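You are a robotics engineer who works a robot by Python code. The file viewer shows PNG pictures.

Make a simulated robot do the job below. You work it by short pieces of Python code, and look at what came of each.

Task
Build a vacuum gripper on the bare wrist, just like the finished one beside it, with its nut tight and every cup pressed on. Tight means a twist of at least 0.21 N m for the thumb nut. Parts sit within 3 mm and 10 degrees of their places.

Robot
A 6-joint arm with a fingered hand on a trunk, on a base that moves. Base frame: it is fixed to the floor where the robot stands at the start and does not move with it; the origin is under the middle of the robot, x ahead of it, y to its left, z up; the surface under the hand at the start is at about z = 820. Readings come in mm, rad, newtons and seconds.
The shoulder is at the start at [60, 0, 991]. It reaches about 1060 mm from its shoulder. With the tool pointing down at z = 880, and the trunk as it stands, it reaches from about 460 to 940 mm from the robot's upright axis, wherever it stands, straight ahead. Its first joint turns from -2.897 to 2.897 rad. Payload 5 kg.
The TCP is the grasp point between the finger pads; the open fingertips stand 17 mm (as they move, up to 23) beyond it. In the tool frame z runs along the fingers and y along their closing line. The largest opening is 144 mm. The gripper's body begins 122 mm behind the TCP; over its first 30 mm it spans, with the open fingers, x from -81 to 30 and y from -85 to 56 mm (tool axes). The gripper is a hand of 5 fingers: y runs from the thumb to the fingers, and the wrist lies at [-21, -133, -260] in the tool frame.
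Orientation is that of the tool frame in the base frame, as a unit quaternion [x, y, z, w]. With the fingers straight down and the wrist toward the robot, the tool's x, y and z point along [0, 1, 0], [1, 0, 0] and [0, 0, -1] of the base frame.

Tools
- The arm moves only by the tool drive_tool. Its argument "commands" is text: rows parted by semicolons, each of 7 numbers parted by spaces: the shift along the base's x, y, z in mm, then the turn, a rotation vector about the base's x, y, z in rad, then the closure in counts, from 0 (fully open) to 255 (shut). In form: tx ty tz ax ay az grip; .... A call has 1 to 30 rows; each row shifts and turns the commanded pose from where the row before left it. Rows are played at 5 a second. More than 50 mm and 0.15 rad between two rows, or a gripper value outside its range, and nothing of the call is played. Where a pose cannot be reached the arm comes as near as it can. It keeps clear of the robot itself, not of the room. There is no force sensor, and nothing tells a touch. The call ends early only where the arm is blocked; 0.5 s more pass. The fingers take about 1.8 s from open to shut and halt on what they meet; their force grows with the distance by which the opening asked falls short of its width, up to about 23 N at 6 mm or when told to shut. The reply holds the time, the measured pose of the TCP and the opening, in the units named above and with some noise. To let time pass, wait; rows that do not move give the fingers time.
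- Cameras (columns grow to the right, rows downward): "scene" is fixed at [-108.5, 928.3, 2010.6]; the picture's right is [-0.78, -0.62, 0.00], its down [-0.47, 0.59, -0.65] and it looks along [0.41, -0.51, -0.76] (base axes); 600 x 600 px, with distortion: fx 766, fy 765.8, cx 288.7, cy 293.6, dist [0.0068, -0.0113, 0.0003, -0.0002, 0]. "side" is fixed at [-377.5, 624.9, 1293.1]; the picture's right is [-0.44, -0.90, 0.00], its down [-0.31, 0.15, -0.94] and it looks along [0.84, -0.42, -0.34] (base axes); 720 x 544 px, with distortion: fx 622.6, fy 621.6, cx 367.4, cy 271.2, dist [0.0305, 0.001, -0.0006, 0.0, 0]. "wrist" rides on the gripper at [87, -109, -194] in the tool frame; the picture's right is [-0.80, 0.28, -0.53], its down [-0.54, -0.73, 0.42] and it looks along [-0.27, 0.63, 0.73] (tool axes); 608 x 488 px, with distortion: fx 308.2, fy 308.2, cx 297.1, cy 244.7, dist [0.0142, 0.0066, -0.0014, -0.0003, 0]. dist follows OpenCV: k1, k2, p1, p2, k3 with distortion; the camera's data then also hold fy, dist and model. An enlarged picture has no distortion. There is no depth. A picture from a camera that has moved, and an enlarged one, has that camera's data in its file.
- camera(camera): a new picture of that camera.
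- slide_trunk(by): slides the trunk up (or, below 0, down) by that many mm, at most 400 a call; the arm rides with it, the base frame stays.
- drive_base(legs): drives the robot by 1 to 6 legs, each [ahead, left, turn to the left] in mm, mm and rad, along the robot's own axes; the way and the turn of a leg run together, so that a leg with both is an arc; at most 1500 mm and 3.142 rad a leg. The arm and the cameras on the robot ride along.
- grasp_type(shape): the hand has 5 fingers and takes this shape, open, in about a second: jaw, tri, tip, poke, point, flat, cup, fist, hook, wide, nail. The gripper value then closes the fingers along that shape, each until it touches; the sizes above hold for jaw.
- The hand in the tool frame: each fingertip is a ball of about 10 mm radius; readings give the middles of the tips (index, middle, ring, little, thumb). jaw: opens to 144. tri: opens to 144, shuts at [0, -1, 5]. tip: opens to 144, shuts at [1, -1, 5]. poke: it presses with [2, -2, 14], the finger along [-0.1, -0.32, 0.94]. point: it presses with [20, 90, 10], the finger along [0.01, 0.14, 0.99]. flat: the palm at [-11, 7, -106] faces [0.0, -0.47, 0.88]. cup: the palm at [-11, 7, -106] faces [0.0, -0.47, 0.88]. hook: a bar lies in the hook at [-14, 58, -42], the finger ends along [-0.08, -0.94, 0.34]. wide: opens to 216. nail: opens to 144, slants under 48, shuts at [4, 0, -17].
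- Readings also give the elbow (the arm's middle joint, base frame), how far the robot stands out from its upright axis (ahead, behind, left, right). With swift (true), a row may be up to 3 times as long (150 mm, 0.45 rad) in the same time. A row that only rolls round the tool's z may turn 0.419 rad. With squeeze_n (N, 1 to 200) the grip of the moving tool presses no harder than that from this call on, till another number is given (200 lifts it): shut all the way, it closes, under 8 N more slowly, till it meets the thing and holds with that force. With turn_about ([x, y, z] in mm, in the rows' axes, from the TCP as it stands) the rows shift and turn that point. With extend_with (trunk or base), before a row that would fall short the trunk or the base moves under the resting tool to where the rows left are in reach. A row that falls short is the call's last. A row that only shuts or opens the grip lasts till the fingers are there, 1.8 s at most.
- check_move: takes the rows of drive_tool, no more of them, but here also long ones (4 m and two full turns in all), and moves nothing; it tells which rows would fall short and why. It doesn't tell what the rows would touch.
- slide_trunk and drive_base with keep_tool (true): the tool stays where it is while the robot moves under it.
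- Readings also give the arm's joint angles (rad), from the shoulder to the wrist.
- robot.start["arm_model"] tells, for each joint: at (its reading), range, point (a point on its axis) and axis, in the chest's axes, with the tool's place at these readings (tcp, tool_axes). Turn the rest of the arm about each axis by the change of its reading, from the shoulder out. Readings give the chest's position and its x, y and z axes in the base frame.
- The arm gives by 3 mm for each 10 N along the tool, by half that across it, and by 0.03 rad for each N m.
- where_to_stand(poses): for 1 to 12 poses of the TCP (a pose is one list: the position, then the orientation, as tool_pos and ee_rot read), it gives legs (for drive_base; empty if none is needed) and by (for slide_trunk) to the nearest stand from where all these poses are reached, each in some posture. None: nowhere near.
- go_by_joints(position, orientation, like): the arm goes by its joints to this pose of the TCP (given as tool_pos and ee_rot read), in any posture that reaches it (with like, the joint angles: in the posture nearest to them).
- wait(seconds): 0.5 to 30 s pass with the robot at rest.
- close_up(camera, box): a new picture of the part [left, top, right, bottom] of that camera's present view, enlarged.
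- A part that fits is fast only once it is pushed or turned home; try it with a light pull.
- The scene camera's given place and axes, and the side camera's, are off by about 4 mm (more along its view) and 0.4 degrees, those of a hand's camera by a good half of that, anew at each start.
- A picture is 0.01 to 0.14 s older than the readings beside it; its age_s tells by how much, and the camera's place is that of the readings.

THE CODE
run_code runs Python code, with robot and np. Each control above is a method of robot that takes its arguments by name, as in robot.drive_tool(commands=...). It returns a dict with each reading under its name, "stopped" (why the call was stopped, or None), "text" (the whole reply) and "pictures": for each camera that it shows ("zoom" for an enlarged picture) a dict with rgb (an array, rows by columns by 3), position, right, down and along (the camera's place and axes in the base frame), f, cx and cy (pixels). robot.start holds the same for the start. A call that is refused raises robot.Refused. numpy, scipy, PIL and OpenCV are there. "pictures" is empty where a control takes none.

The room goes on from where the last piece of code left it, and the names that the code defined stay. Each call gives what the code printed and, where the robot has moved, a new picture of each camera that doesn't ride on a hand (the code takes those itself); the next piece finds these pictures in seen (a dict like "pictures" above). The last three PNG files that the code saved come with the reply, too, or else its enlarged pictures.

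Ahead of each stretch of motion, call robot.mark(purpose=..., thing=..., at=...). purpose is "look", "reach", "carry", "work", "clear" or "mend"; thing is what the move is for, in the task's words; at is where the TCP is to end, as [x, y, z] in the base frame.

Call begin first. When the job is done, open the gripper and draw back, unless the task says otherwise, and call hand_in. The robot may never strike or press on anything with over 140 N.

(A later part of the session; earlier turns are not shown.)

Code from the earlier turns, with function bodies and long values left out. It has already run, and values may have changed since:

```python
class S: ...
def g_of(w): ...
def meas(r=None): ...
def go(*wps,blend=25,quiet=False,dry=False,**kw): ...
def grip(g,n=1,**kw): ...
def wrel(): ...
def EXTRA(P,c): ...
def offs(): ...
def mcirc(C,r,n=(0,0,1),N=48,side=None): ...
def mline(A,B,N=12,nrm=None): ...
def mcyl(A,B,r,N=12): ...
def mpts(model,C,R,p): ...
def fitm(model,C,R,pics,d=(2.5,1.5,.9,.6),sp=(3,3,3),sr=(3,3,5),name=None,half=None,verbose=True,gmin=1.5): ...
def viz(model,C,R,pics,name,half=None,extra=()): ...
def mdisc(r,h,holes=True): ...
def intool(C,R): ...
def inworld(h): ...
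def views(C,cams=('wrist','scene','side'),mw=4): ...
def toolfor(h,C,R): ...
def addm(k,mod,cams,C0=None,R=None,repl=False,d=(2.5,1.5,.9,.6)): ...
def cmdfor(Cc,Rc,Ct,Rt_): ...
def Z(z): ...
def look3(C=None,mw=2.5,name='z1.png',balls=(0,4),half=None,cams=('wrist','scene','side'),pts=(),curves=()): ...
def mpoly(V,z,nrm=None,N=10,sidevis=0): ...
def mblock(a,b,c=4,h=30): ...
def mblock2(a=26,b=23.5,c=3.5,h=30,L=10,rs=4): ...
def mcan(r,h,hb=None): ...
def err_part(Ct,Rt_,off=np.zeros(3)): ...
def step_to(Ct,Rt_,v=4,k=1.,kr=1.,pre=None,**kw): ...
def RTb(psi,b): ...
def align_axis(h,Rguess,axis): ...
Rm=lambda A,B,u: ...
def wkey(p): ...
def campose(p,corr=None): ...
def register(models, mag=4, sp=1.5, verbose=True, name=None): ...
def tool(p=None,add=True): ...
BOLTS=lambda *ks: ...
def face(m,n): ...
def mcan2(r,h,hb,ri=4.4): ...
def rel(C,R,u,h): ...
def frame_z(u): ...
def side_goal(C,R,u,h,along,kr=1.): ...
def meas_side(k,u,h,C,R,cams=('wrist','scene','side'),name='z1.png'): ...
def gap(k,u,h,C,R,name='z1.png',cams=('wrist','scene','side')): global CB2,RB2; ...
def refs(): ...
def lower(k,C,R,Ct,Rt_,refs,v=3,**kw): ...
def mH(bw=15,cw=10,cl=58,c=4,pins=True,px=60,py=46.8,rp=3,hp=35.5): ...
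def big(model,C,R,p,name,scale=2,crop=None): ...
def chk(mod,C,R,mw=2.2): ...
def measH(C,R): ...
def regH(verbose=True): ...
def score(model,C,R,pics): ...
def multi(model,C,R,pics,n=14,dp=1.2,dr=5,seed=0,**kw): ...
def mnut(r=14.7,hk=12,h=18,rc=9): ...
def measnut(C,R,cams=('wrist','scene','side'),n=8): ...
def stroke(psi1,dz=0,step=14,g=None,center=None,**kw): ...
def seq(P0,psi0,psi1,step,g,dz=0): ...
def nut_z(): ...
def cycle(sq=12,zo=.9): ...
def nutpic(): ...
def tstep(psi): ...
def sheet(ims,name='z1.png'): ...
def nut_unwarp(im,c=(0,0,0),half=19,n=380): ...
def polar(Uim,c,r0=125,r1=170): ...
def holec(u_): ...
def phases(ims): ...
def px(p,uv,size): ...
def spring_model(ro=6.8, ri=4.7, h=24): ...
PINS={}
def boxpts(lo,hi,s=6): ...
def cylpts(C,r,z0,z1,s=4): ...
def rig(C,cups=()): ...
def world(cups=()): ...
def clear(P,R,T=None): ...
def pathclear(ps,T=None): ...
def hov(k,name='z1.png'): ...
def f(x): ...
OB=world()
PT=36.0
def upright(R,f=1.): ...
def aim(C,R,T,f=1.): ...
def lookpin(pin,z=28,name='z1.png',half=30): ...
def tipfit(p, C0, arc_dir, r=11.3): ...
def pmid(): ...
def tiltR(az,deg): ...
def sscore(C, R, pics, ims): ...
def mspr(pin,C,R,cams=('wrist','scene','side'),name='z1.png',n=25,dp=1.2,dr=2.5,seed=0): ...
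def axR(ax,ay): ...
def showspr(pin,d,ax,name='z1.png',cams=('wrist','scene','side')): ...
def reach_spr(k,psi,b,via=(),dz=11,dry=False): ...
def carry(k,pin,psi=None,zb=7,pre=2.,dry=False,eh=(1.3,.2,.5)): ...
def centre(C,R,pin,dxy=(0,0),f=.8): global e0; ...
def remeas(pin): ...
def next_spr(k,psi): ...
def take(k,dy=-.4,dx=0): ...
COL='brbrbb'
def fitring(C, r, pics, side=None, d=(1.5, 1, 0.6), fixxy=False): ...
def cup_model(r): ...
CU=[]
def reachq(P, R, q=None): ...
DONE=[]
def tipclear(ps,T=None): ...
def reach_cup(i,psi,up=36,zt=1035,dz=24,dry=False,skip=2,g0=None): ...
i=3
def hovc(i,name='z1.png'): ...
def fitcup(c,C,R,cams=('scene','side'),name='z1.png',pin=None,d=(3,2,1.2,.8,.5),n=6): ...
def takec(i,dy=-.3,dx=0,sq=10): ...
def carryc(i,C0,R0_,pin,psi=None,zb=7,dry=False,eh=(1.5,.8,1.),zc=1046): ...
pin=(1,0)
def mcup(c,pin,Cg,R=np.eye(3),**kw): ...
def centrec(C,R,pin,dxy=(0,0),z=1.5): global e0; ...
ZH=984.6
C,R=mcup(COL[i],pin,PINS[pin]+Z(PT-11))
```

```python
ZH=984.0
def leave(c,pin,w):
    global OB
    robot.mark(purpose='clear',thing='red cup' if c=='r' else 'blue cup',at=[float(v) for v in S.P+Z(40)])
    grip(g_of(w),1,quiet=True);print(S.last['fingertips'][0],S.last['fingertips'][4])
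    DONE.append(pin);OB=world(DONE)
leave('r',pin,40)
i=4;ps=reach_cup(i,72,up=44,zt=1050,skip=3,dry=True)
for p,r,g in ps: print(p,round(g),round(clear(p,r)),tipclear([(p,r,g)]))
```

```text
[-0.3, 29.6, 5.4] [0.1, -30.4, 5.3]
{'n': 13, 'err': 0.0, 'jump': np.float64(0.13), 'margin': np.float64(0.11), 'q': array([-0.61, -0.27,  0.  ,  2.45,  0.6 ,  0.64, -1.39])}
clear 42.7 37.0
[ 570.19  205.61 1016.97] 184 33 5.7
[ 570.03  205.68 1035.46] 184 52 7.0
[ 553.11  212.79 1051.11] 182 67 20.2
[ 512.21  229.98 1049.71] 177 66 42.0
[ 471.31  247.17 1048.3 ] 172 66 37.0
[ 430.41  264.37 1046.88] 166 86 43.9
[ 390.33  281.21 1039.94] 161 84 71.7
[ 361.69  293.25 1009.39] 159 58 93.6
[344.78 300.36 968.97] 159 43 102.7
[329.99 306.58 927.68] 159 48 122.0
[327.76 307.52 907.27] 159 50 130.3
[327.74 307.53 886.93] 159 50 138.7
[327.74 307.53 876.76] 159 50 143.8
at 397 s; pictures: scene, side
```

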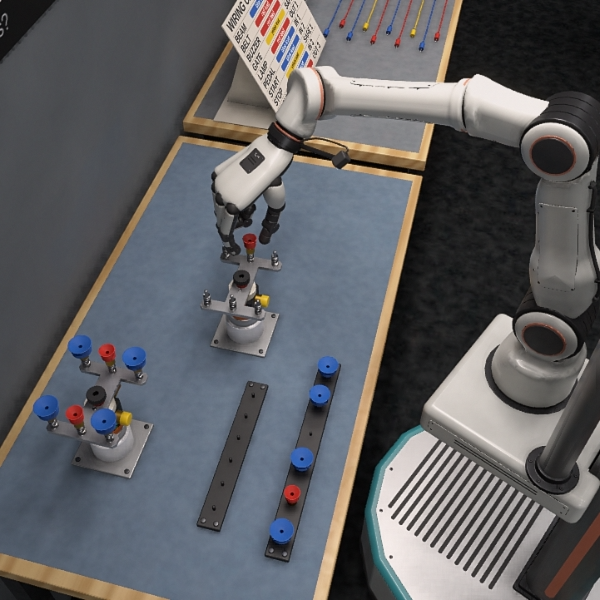

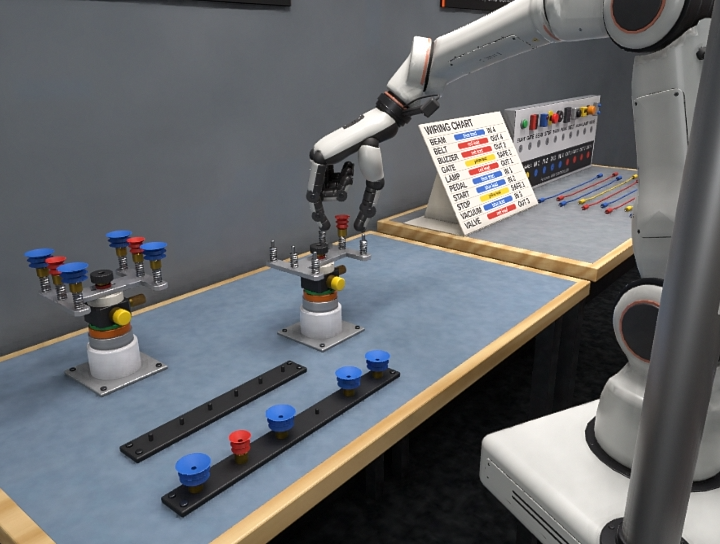

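```python
ps=reach_cup(i,72,up=44,zt=1050,skip=3)
```

```text
{'n': 13, 'err': 0.0, 'jump': np.float64(0.13), 'margin': np.float64(0.11), 'q': array([-0.61, -0.27,  0.  ,  2.45,  0.6 ,  0.64, -1.39])}
clear 42.7 37.0
t 400.1 pos [326.7 308.5 880.3] err [-1.04  0.97  3.54] roterr(deg) [-0.1   0.13  0.05] w 52.2 stopped None
at 400 s; pictures: scene, side
```

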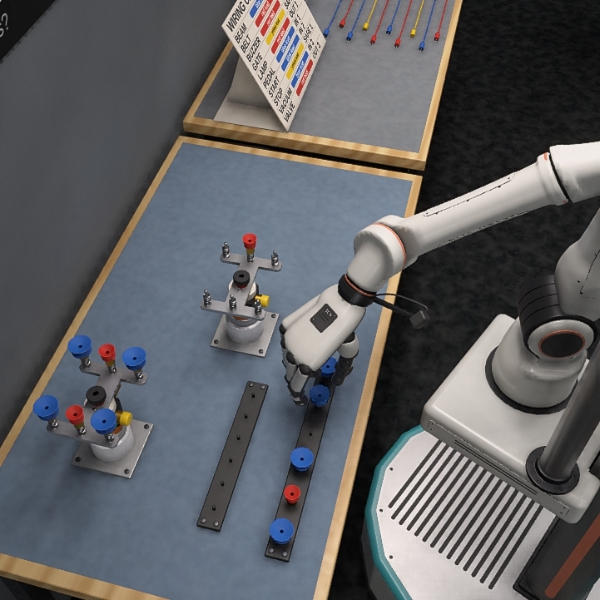

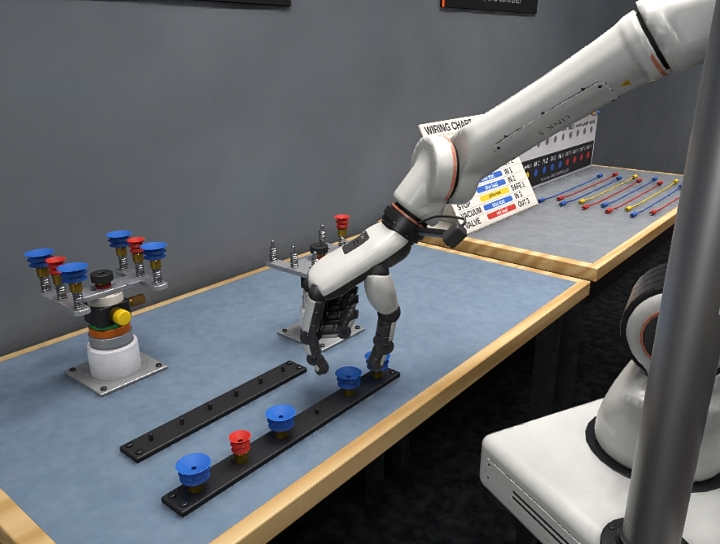

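```python
hovc(i)
```

```text
seen shift [ 0.1   1.3  -0.64] reading [-1.04  0.97  3.54] [0.1, 36.7, 6.7] [0.7, -37.9, 4.8] pinch [-1.79 -0.02 46.91] y -0.57 x 1.70
at 400 s; pictures: z1.png
```

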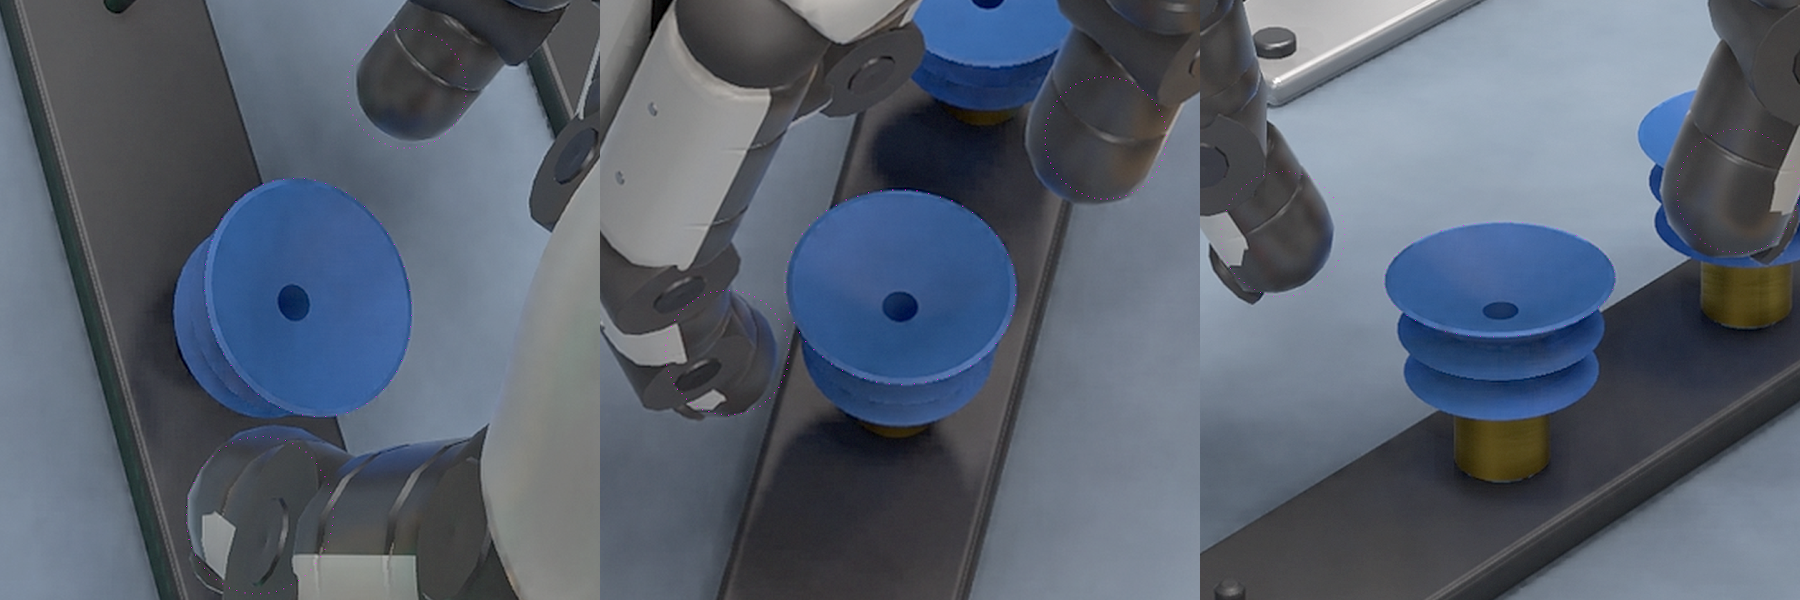

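```python
HG=21.3;takec(i,dy=-1.2)
```

```text
[  1.42  -1.12 -25.61]
t 403.5 pos [328.8 307.8 852.1] err [-0.36  1.4   0.95] roterr(deg) [-0.11  0.02  0.05] w 29.0 stopped None
[1.6, 22.2, 5.9] [0.1, -25.3, 3.6]
at 404 s; pictures: scene, side
```

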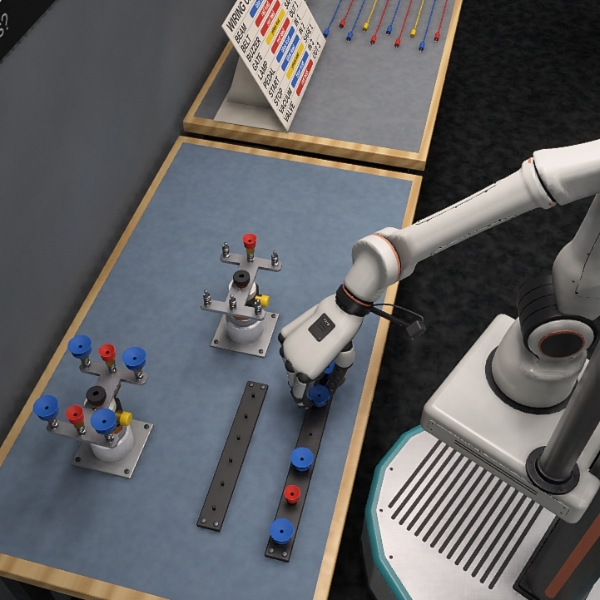

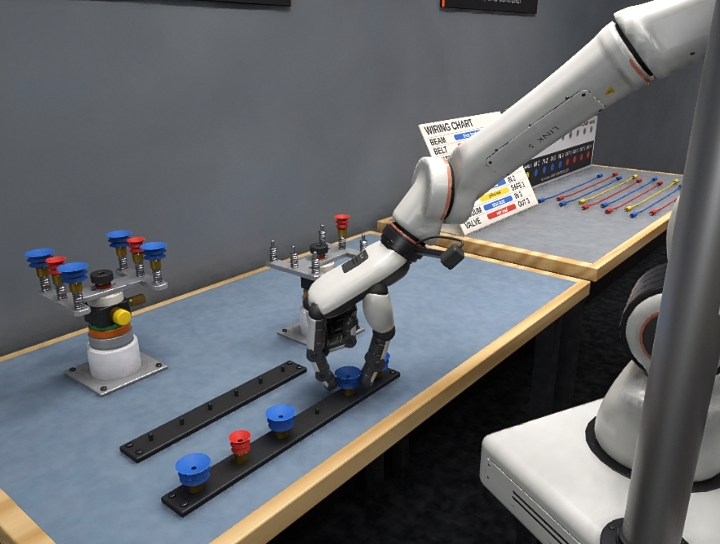

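```python
C,R=fitcup(COL[i],CU[i],np.eye(3));print(C-CU[i],meas()[0]-C)
```

```text
1294 [329.08 306.61 827.86] [ 0.09  1.22 57.29]
  1294 [329.08 306.62 827.85] [ 0.09  1.2  57.29]
  1294 [329.1  306.65 827.86] [ 0.06  1.16 57.29]
[ 0.63 -0.01  0.1 ] [-0.28  1.19 24.24]
at 404 s; pictures: z1.png
```

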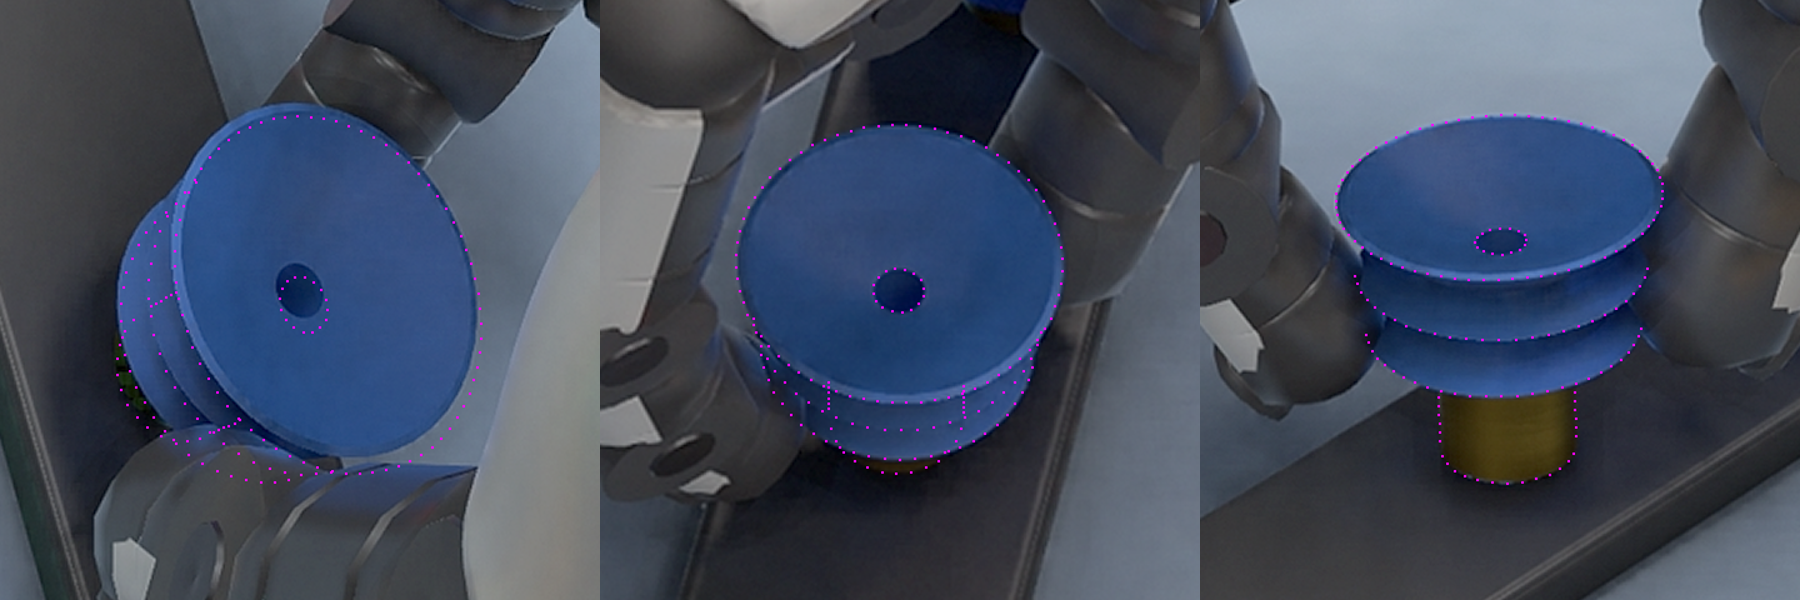

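```python
pin=(1,1);Cg=carryc(i,C,R,pin,psi=78,zc=1056,eh=(1.5,.8,1.));print(S.last['fingertips'][0],S.last['fingertips'][4])
```

```text
{'n': 15, 'err': 0.0, 'jump': np.float64(0.15), 'margin': np.float64(0.09), 'q': array([-0.15,  0.3 ,  0.  ,  1.45,  0.26,  1.44, -1.8 ])}
clear 31.7 cup clear 15.7
t 407.5 pos [ 613.2  225.9 1024.8] err [ 0.28  0.42 -0.92] roterr(deg) [ 0.07  0.17 -0.06] w 29.0 stopped None
[1.6, 22.2, 5.9] [0.1, -25.3, 3.6]
at 408 s; pictures: scene, side
```

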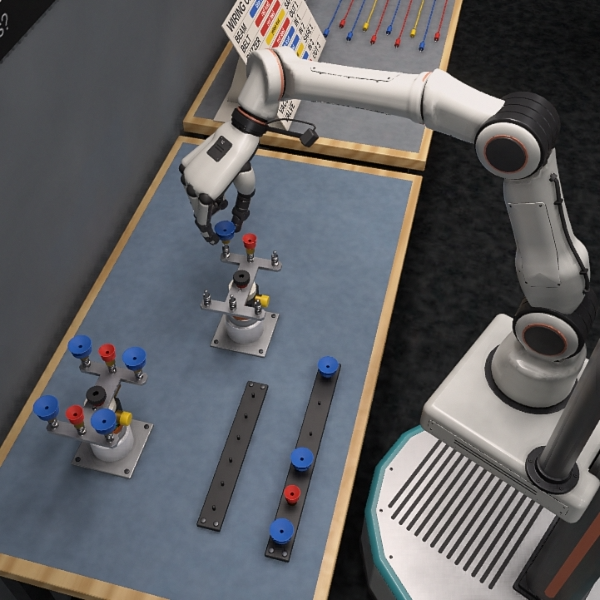

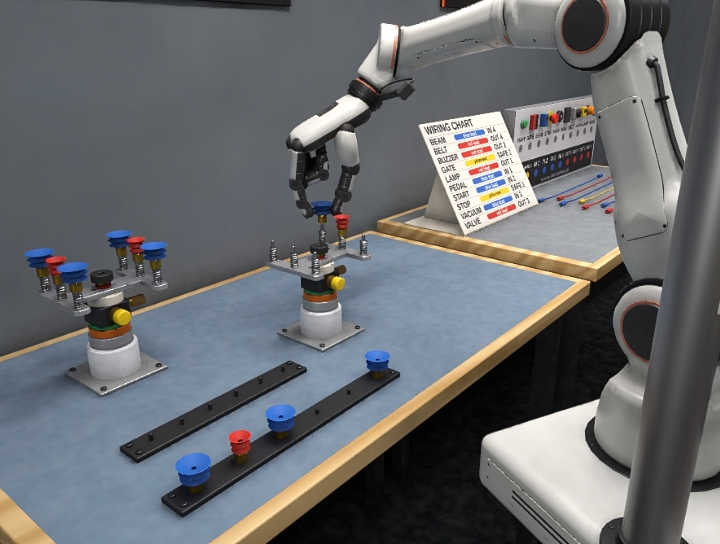

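```python
C,R=mcup(COL[i],pin,Cg)
```

```text
1434 [ 613.48  225.36 1000.6 ] [ 0.08 -0.03 57.3 ]
  1434 [ 613.47  225.36 1000.61] [ 0.09 -0.03 57.3 ]
  1431 [ 613.47  225.35 1000.61] [ 0.09 -0.02 57.3 ]
bottom - pin top [-1.33 -0.29  5.14] axis [ 0.08 -0.03] hand err [ 0.28  0.42 -0.92]
at 408 s; pictures: z1.png
```

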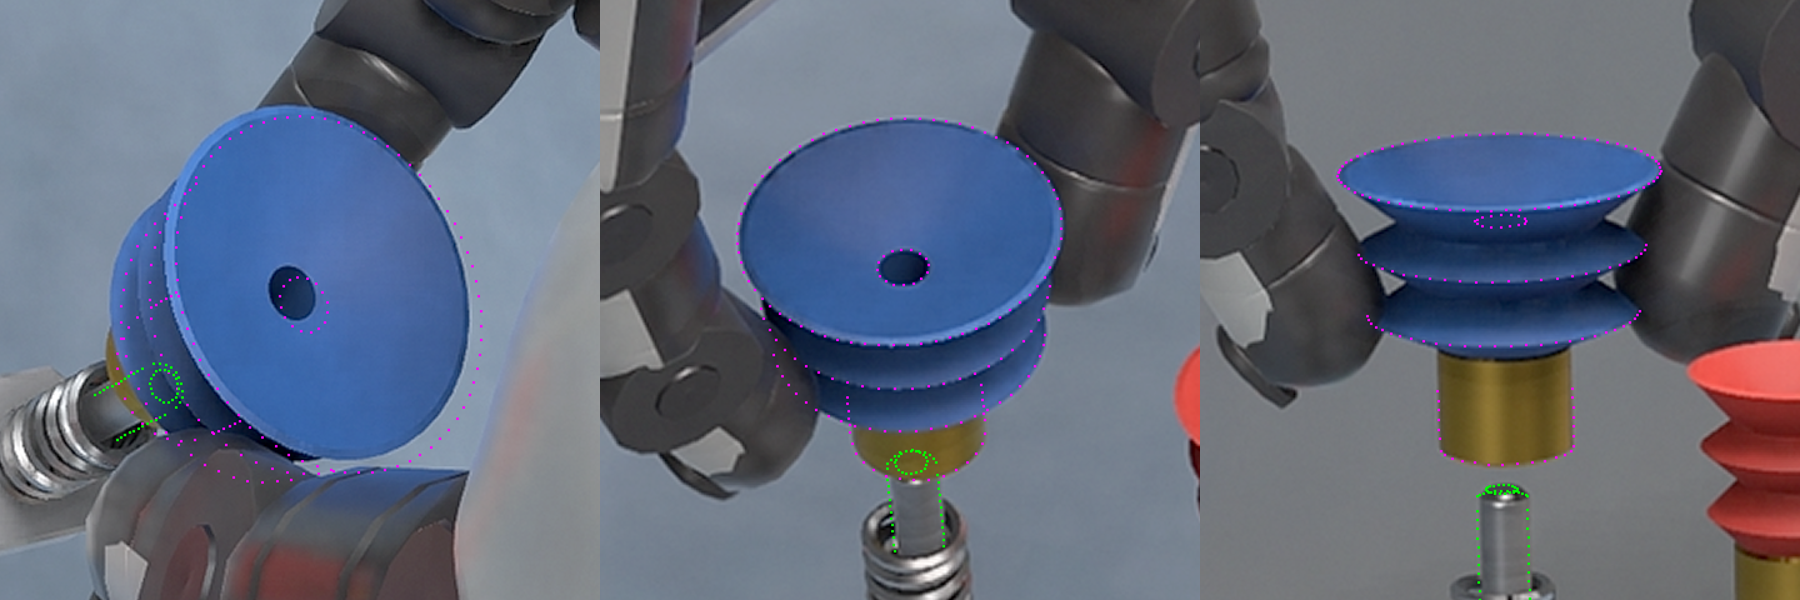

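```python
centrec(C,R,pin,(-.1,-.2),z=1.)
```

```text
[ 1.23  0.09 -4.14]
t 408.0 pos [ 614.   225.7 1021.7] err [-0.15  0.13  0.12] roterr(deg) [ 0.08  0.29 -0.06] w 29.0 stopped None
at 408 s; pictures: scene, side
```

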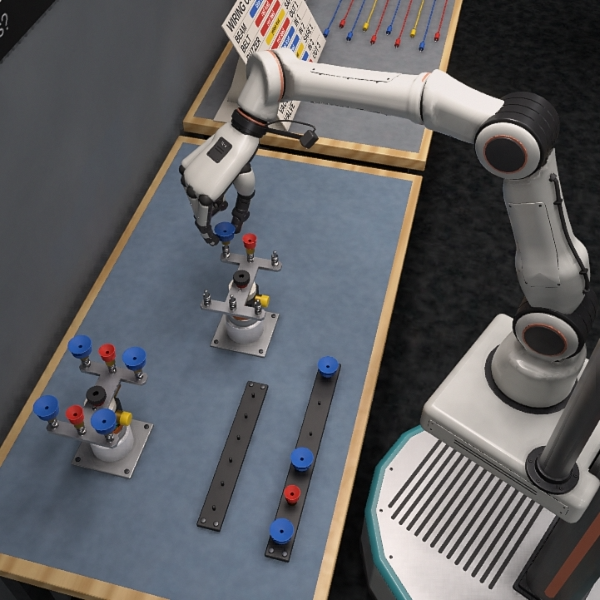

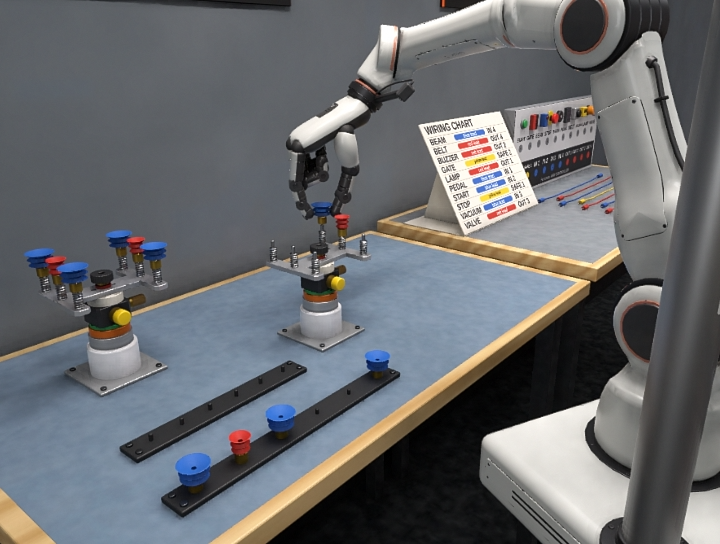

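```python
C,R=mcup(COL[i],pin,PINS[pin]+Z(PT+1.5))
```

```text
1436 [613.02 226.06 998.73] [ 0.13 -0.03 57.3 ]
  1436 [613.02 226.07 998.73] [ 0.13 -0.03 57.3 ]
  1436 [613.01 226.06 998.73] [ 0.14 -0.01 57.3 ]
bottom - pin top [-1.79  0.42  3.27] axis [ 0.13 -0.03] hand err [-0.15  0.13  0.12]
at 408 s; pictures: z1.png
```

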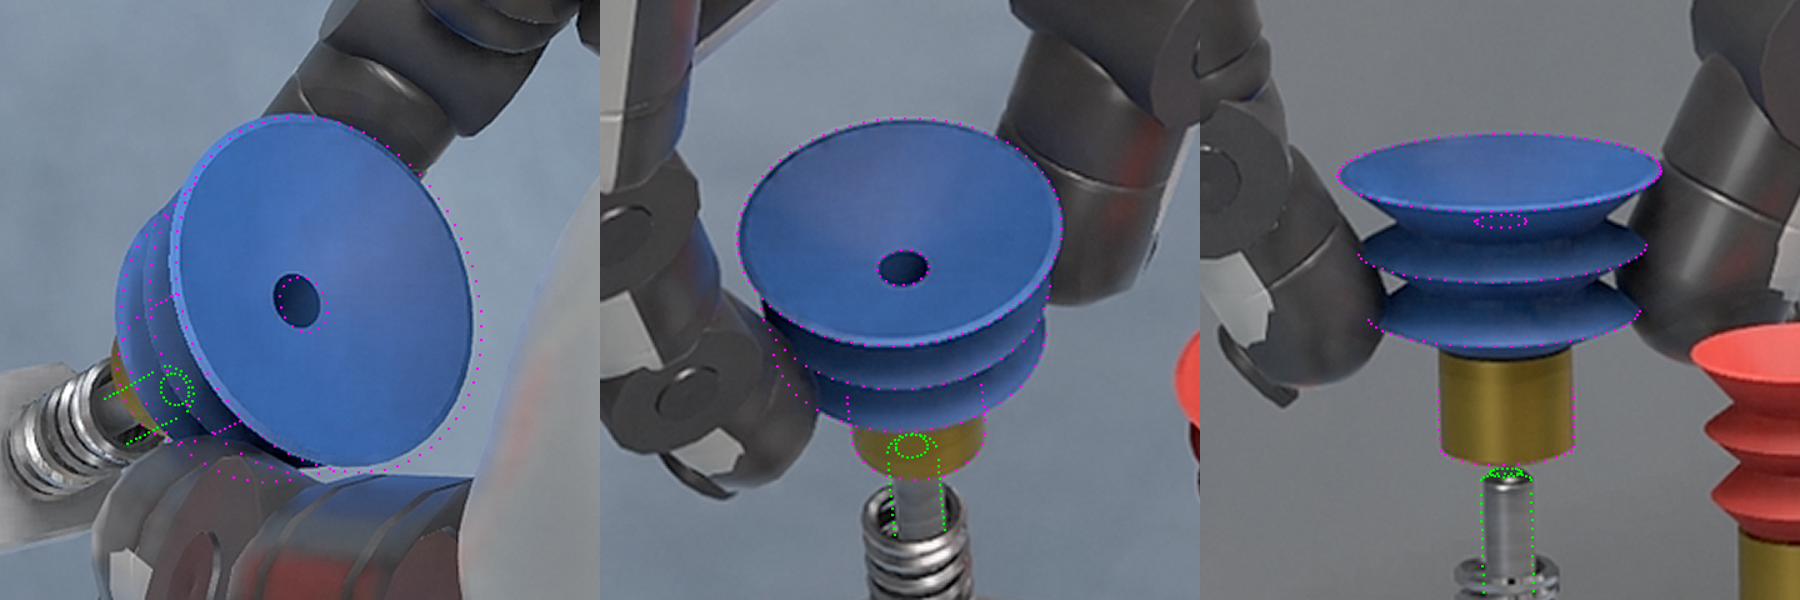

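```python
go((S.P+np.array([1.5,-.6,-2.5]),None,None,5))
```

```text
t 408.5 pos [ 617.1  227.2 1019.1] err [1.45 2.23 0.02] roterr(deg) [ 0.08  0.29 -0.06] w 29.0 stopped None
at 409 s; pictures: scene, side
```

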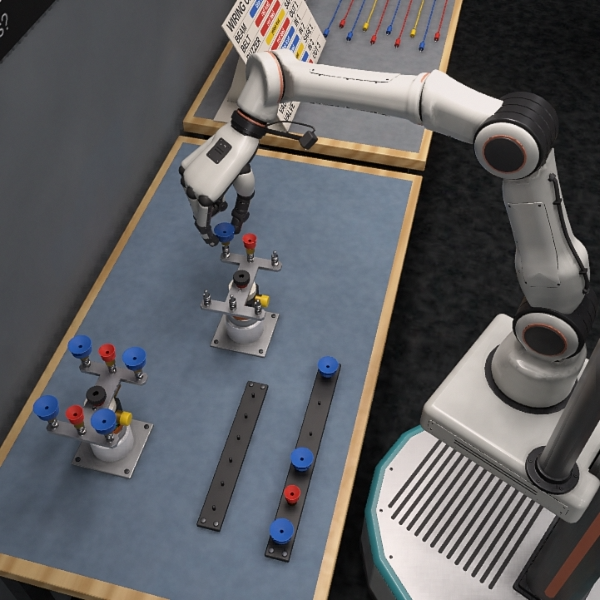

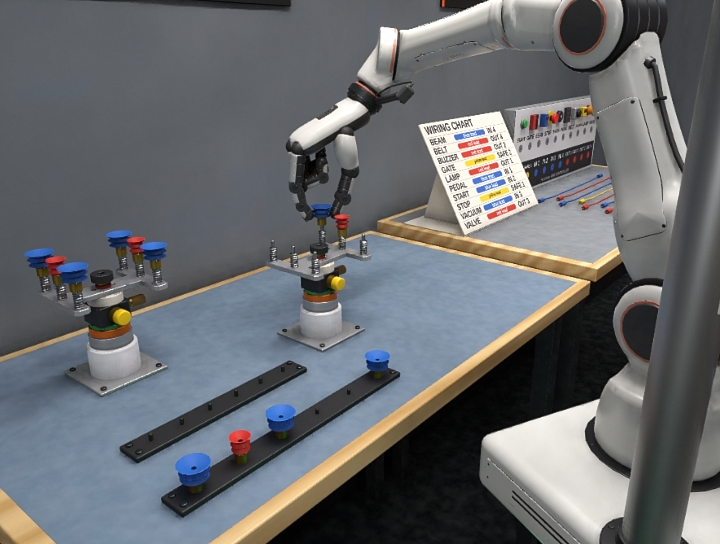

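```python
C,R=mcup(COL[i],pin,PINS[pin]+Z(PT+.5))
```

```text
1418 [614.98 225.35 995.25] [ 0.05 -0.12 57.3 ]
  1418 [614.98 225.35 995.24] [ 0.05 -0.13 57.3 ]
  1418 [614.99 225.35 995.24] [ 0.04 -0.13 57.3 ]
bottom - pin top [ 0.17 -0.29 -0.21] axis [ 0.05 -0.12] hand err [1.45 2.23 0.02]
at 409 s; pictures: z1.png
```

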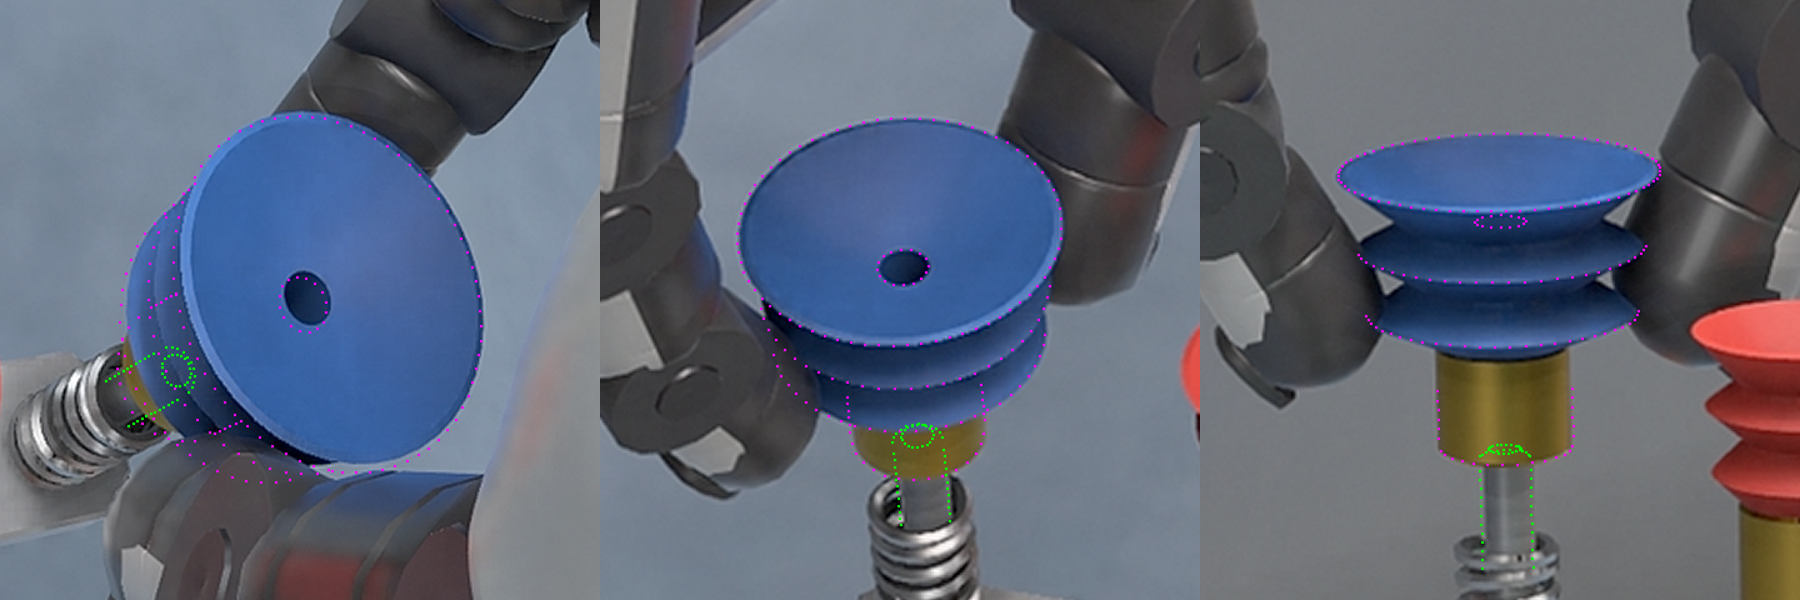

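```python
def press(C,c,over=5.,dxy=(0,0)):
    T=S.P+np.array([*dxy,ZH-C[2]-over])
    robot.mark(purpose='work',thing='red cup' if c=='r' else 'blue cup',at=[float(v) for v in T+Z(over)])
    go((T+Z(over+3),None,None,4),(T,None,None,2.7),blend=0);print(S.last['fingertips'][0],S.last['fingertips'][4])
press(C,'b',5.)
```

```text
t 410.1 pos [ 617.1  225.4 1006.8] err [1.45 0.43 3.97] roterr(deg) [ 0.17  0.05 -0.17] w 28.6 stopped None
[0.5, 22.0, 5.1] [-0.4, -23.7, 2.9]
at 410 s; pictures: scene, side
```

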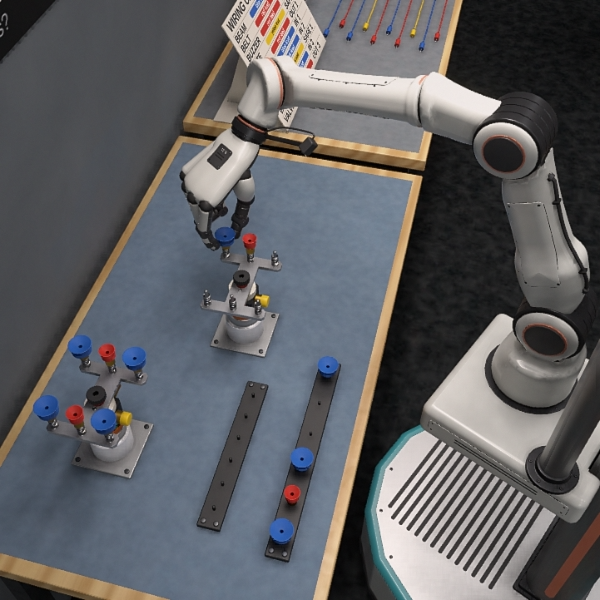

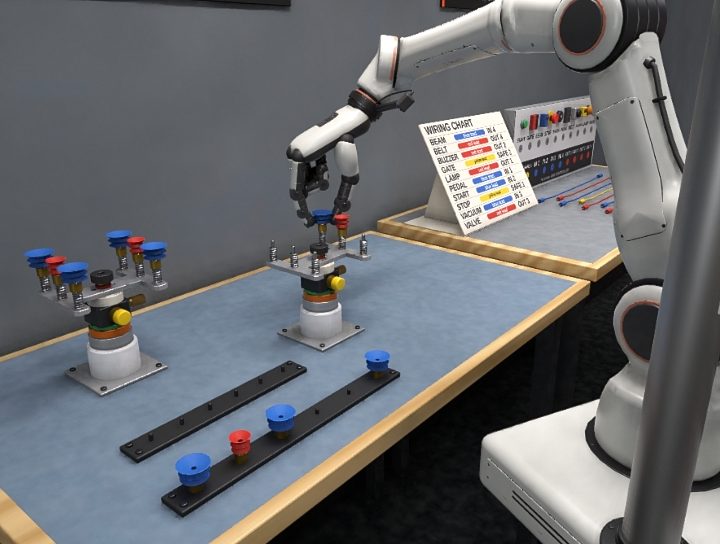

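```python
C,R=mcup(COL[i],pin,PINS[pin]+Z(PT-11));print('above home',C[2]-ZH)
```

```text
1431 [614.86 225.3  984.05] [-0.07 -0.11 57.3 ]
  1431 [614.86 225.29 984.05] [-0.07 -0.1  57.3 ]
  1431 [614.86 225.3  984.05] [-0.06 -0.11 57.3 ]
bottom - pin top [  0.05  -0.35 -11.41] axis [-0.07 -0.11] hand err [1.45 0.43 3.97]
above home 0.048789570561552864
at 410 s; pictures: z1.png
```

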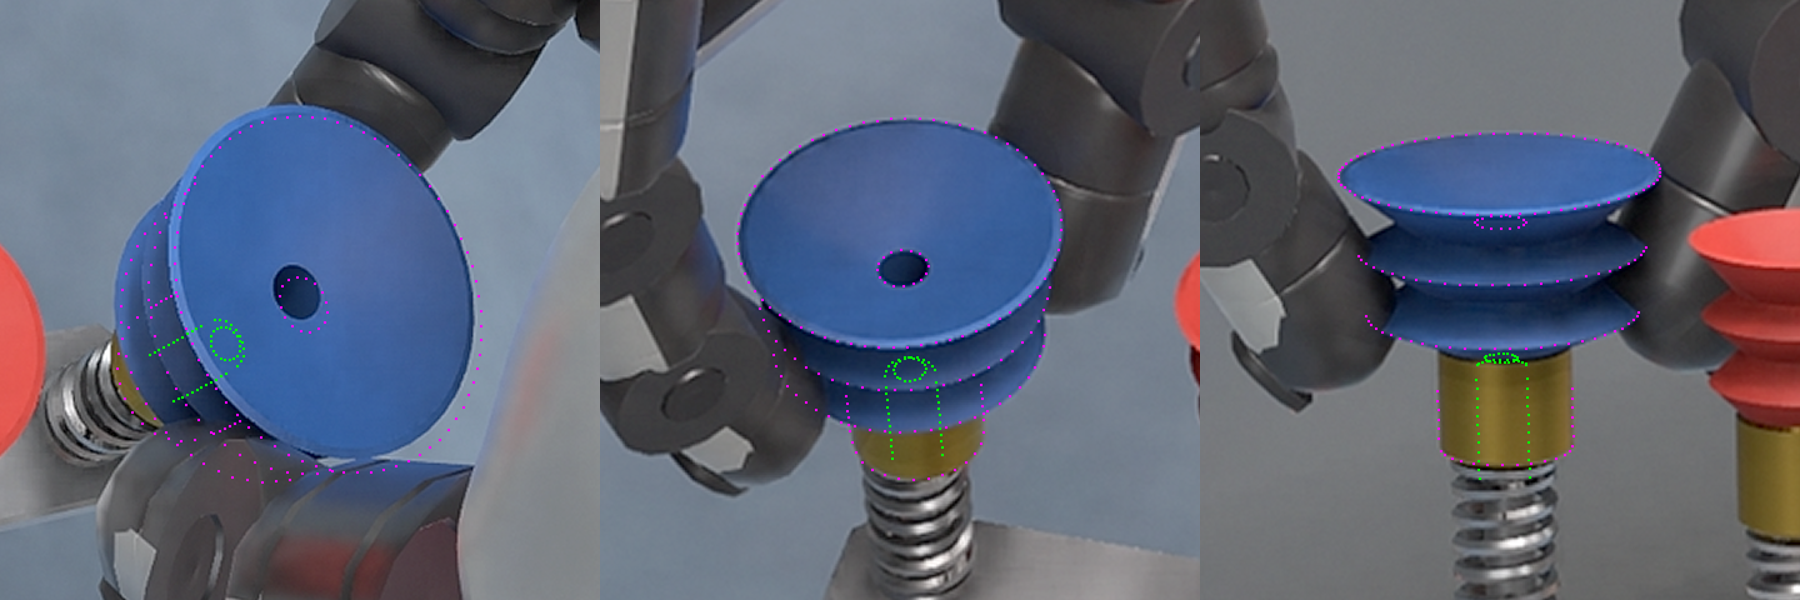

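```python
def pull(base=.7,amt=3.):
    e=(meas()[0]-S.P)[2];go((S.P+Z(e-base+amt),None,None,3.5));print(S.last['fingertips'][0],S.last['fingertips'][4])
pull(0.3)
```

```text
t 410.7 pos [ 616.1  224.7 1007.9] err [ 0.45 -0.27 -1.6 ] roterr(deg) [ 0.06  0.06 -0.06] w 28.2 stopped None
[0.5, 22.0, 5.1] [-0.4, -23.7, 2.9]
at 411 s; pictures: scene, side
```

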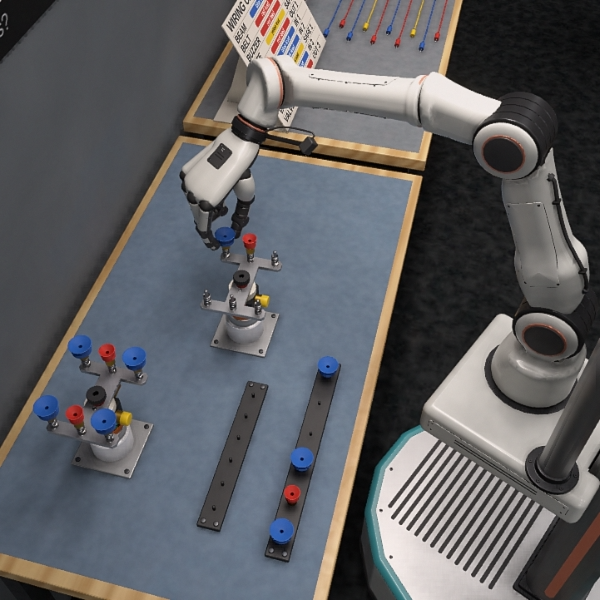

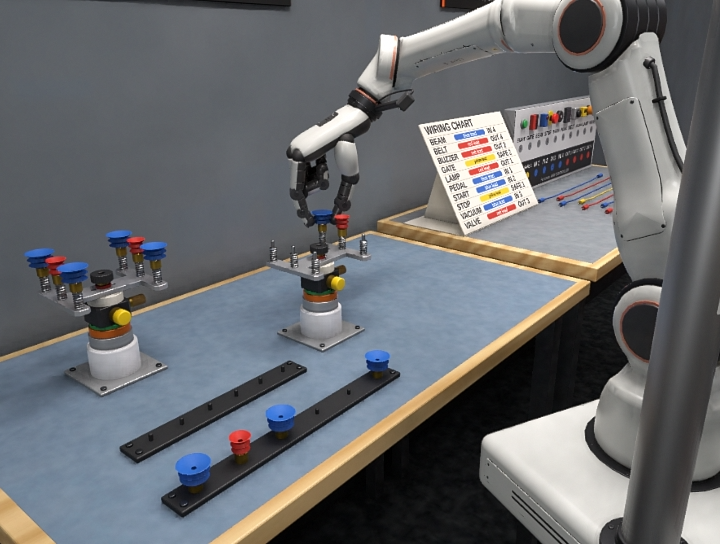

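```python
C,R=mcup(COL[i],pin,PINS[pin]+Z(PT-11));print('above home',C[2]-ZH)
```

```text
1430 [614.87 225.31 984.06] [-0.13 -0.17 57.3 ]
  1430 [614.86 225.3  984.06] [-0.12 -0.16 57.3 ]
  1430 [614.85 225.3  984.06] [-0.11 -0.16 57.3 ]
bottom - pin top [  0.06  -0.34 -11.4 ] axis [-0.13 -0.17] hand err [ 0.45 -0.27 -1.6 ]
above home 0.060108940121494925
at 411 s; pictures: z1.png
```

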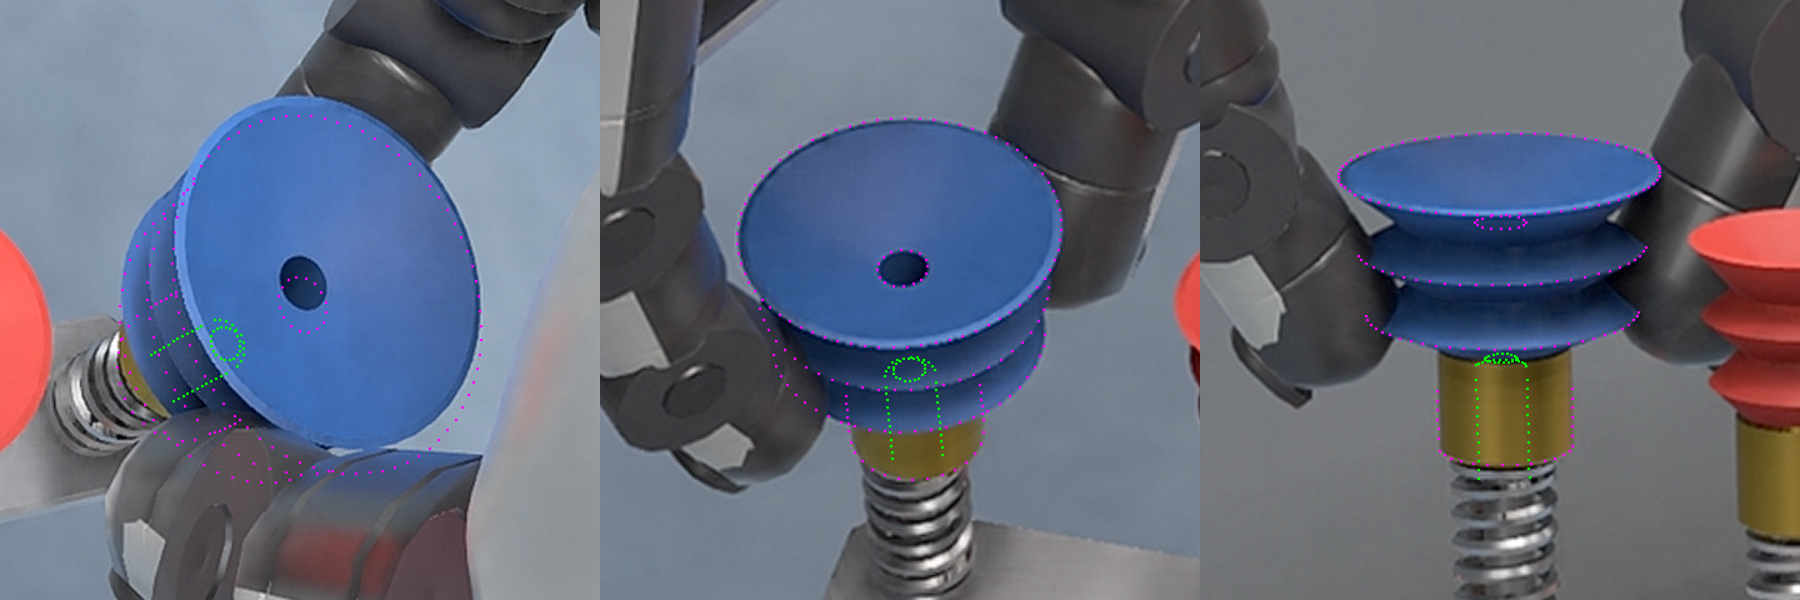

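```python
leave('b',pin,50)
OFF=np.array([-.3,.3,1.5])
i=5;ps=reach_cup(i,88,up=46,zt=1055,skip=3,dry=True)
for p,r,g in ps: print(p,round(g),round(clear(p,r)),tipclear([(p,r,g)]))
```

```text
[0.0, 35.1, 6.0] [-0.4, -36.5, 3.9]
{'n': 13, 'err': 0.0, 'jump': np.float64(0.14), 'margin': np.float64(0.19), 'q': array([-0.35, -0.18,  0.  ,  2.37,  0.56,  1.01, -1.98])}
clear 21.0 16.1
[ 615.65  224.97 1018.86] 166 35 3.8
[ 615.55  224.97 1037.58] 166 54 6.4
[ 600.13  226.29 1054.72] 166 71 16.8
[ 555.39  230.1  1053.91] 164 70 16.1
[ 510.64  233.91 1052.72] 163 69 43.4
[ 465.89  237.73 1051.54] 161 70 41.1
[ 422.12  241.46 1044.36] 160 84 54.8
[ 391.8   244.04 1012.51] 159 57 69.6
[374.1  245.55 971.24] 159 21 79.1
[358.3  246.89 929.29] 159 24 98.0
[355.73 247.11 907.96] 159 24 107.6
[355.7  247.12 887.37] 159 24 115.3
[355.7  247.12 877.07] 159 24 117.9
at 412 s; pictures: scene, side
```

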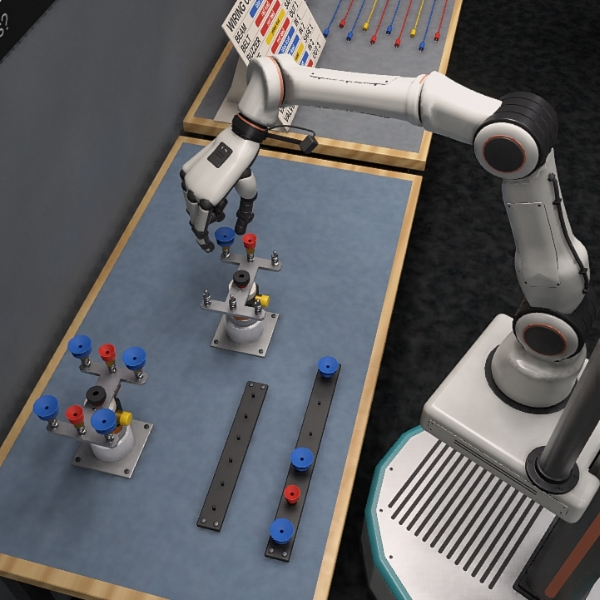

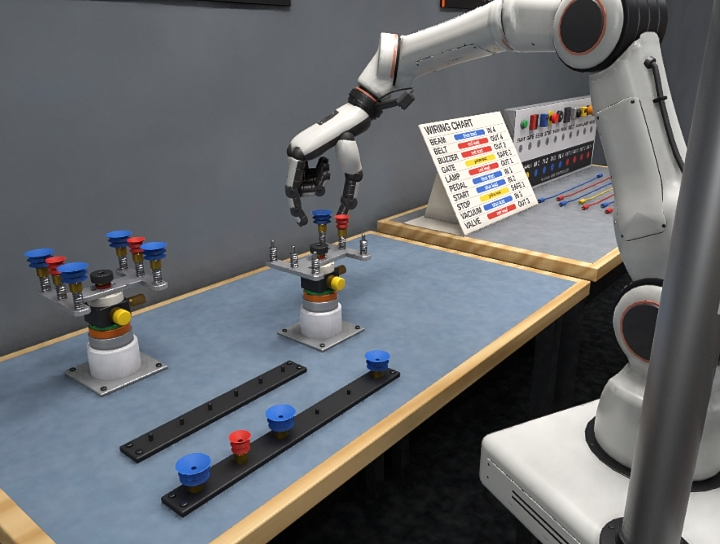

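```python
ps=reach_cup(i,88,up=52,zt=1058,skip=3)
```

```text
{'n': 13, 'err': 0.0, 'jump': np.float64(0.14), 'margin': np.float64(0.19), 'q': array([-0.35, -0.18,  0.  ,  2.37,  0.56,  1.01, -1.98])}
clear 23.5 19.4
t 415.4 pos [354.9 248.6 879.6] err [-0.8   1.48  2.53] roterr(deg) [-0.11  0.12 -0.06] w 51.5 stopped None
at 415 s; pictures: scene, side
```

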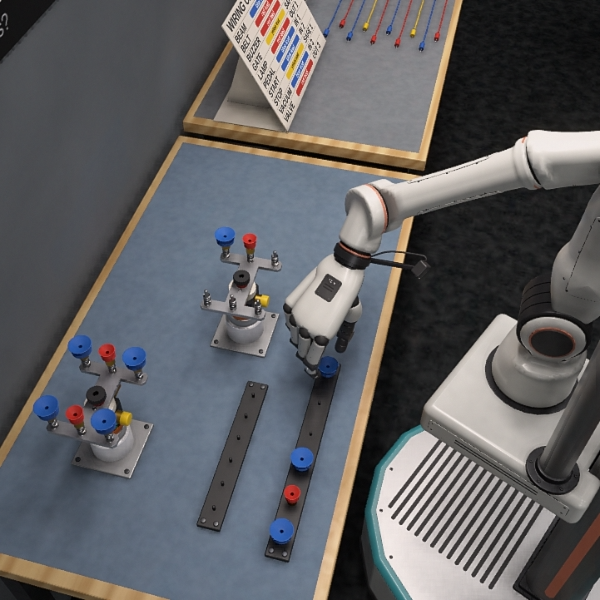

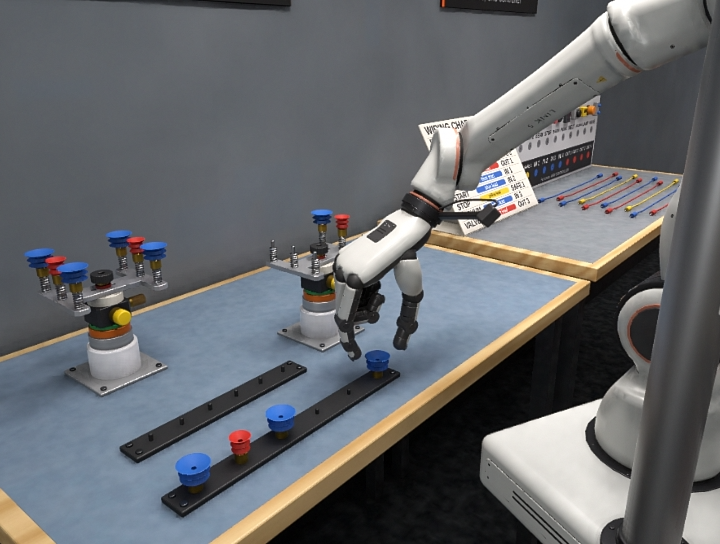

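```python
hovc(i)
```

```text
seen shift [-2.55  1.32 -0.17] reading [-0.8   1.48  2.53] [-0.1, 36.0, 6.7] [0.3, -38.0, 4.7] pinch [ 0.28 -1.73 46.75] y -1.72 x -0.34
at 415 s; pictures: z1.png
```

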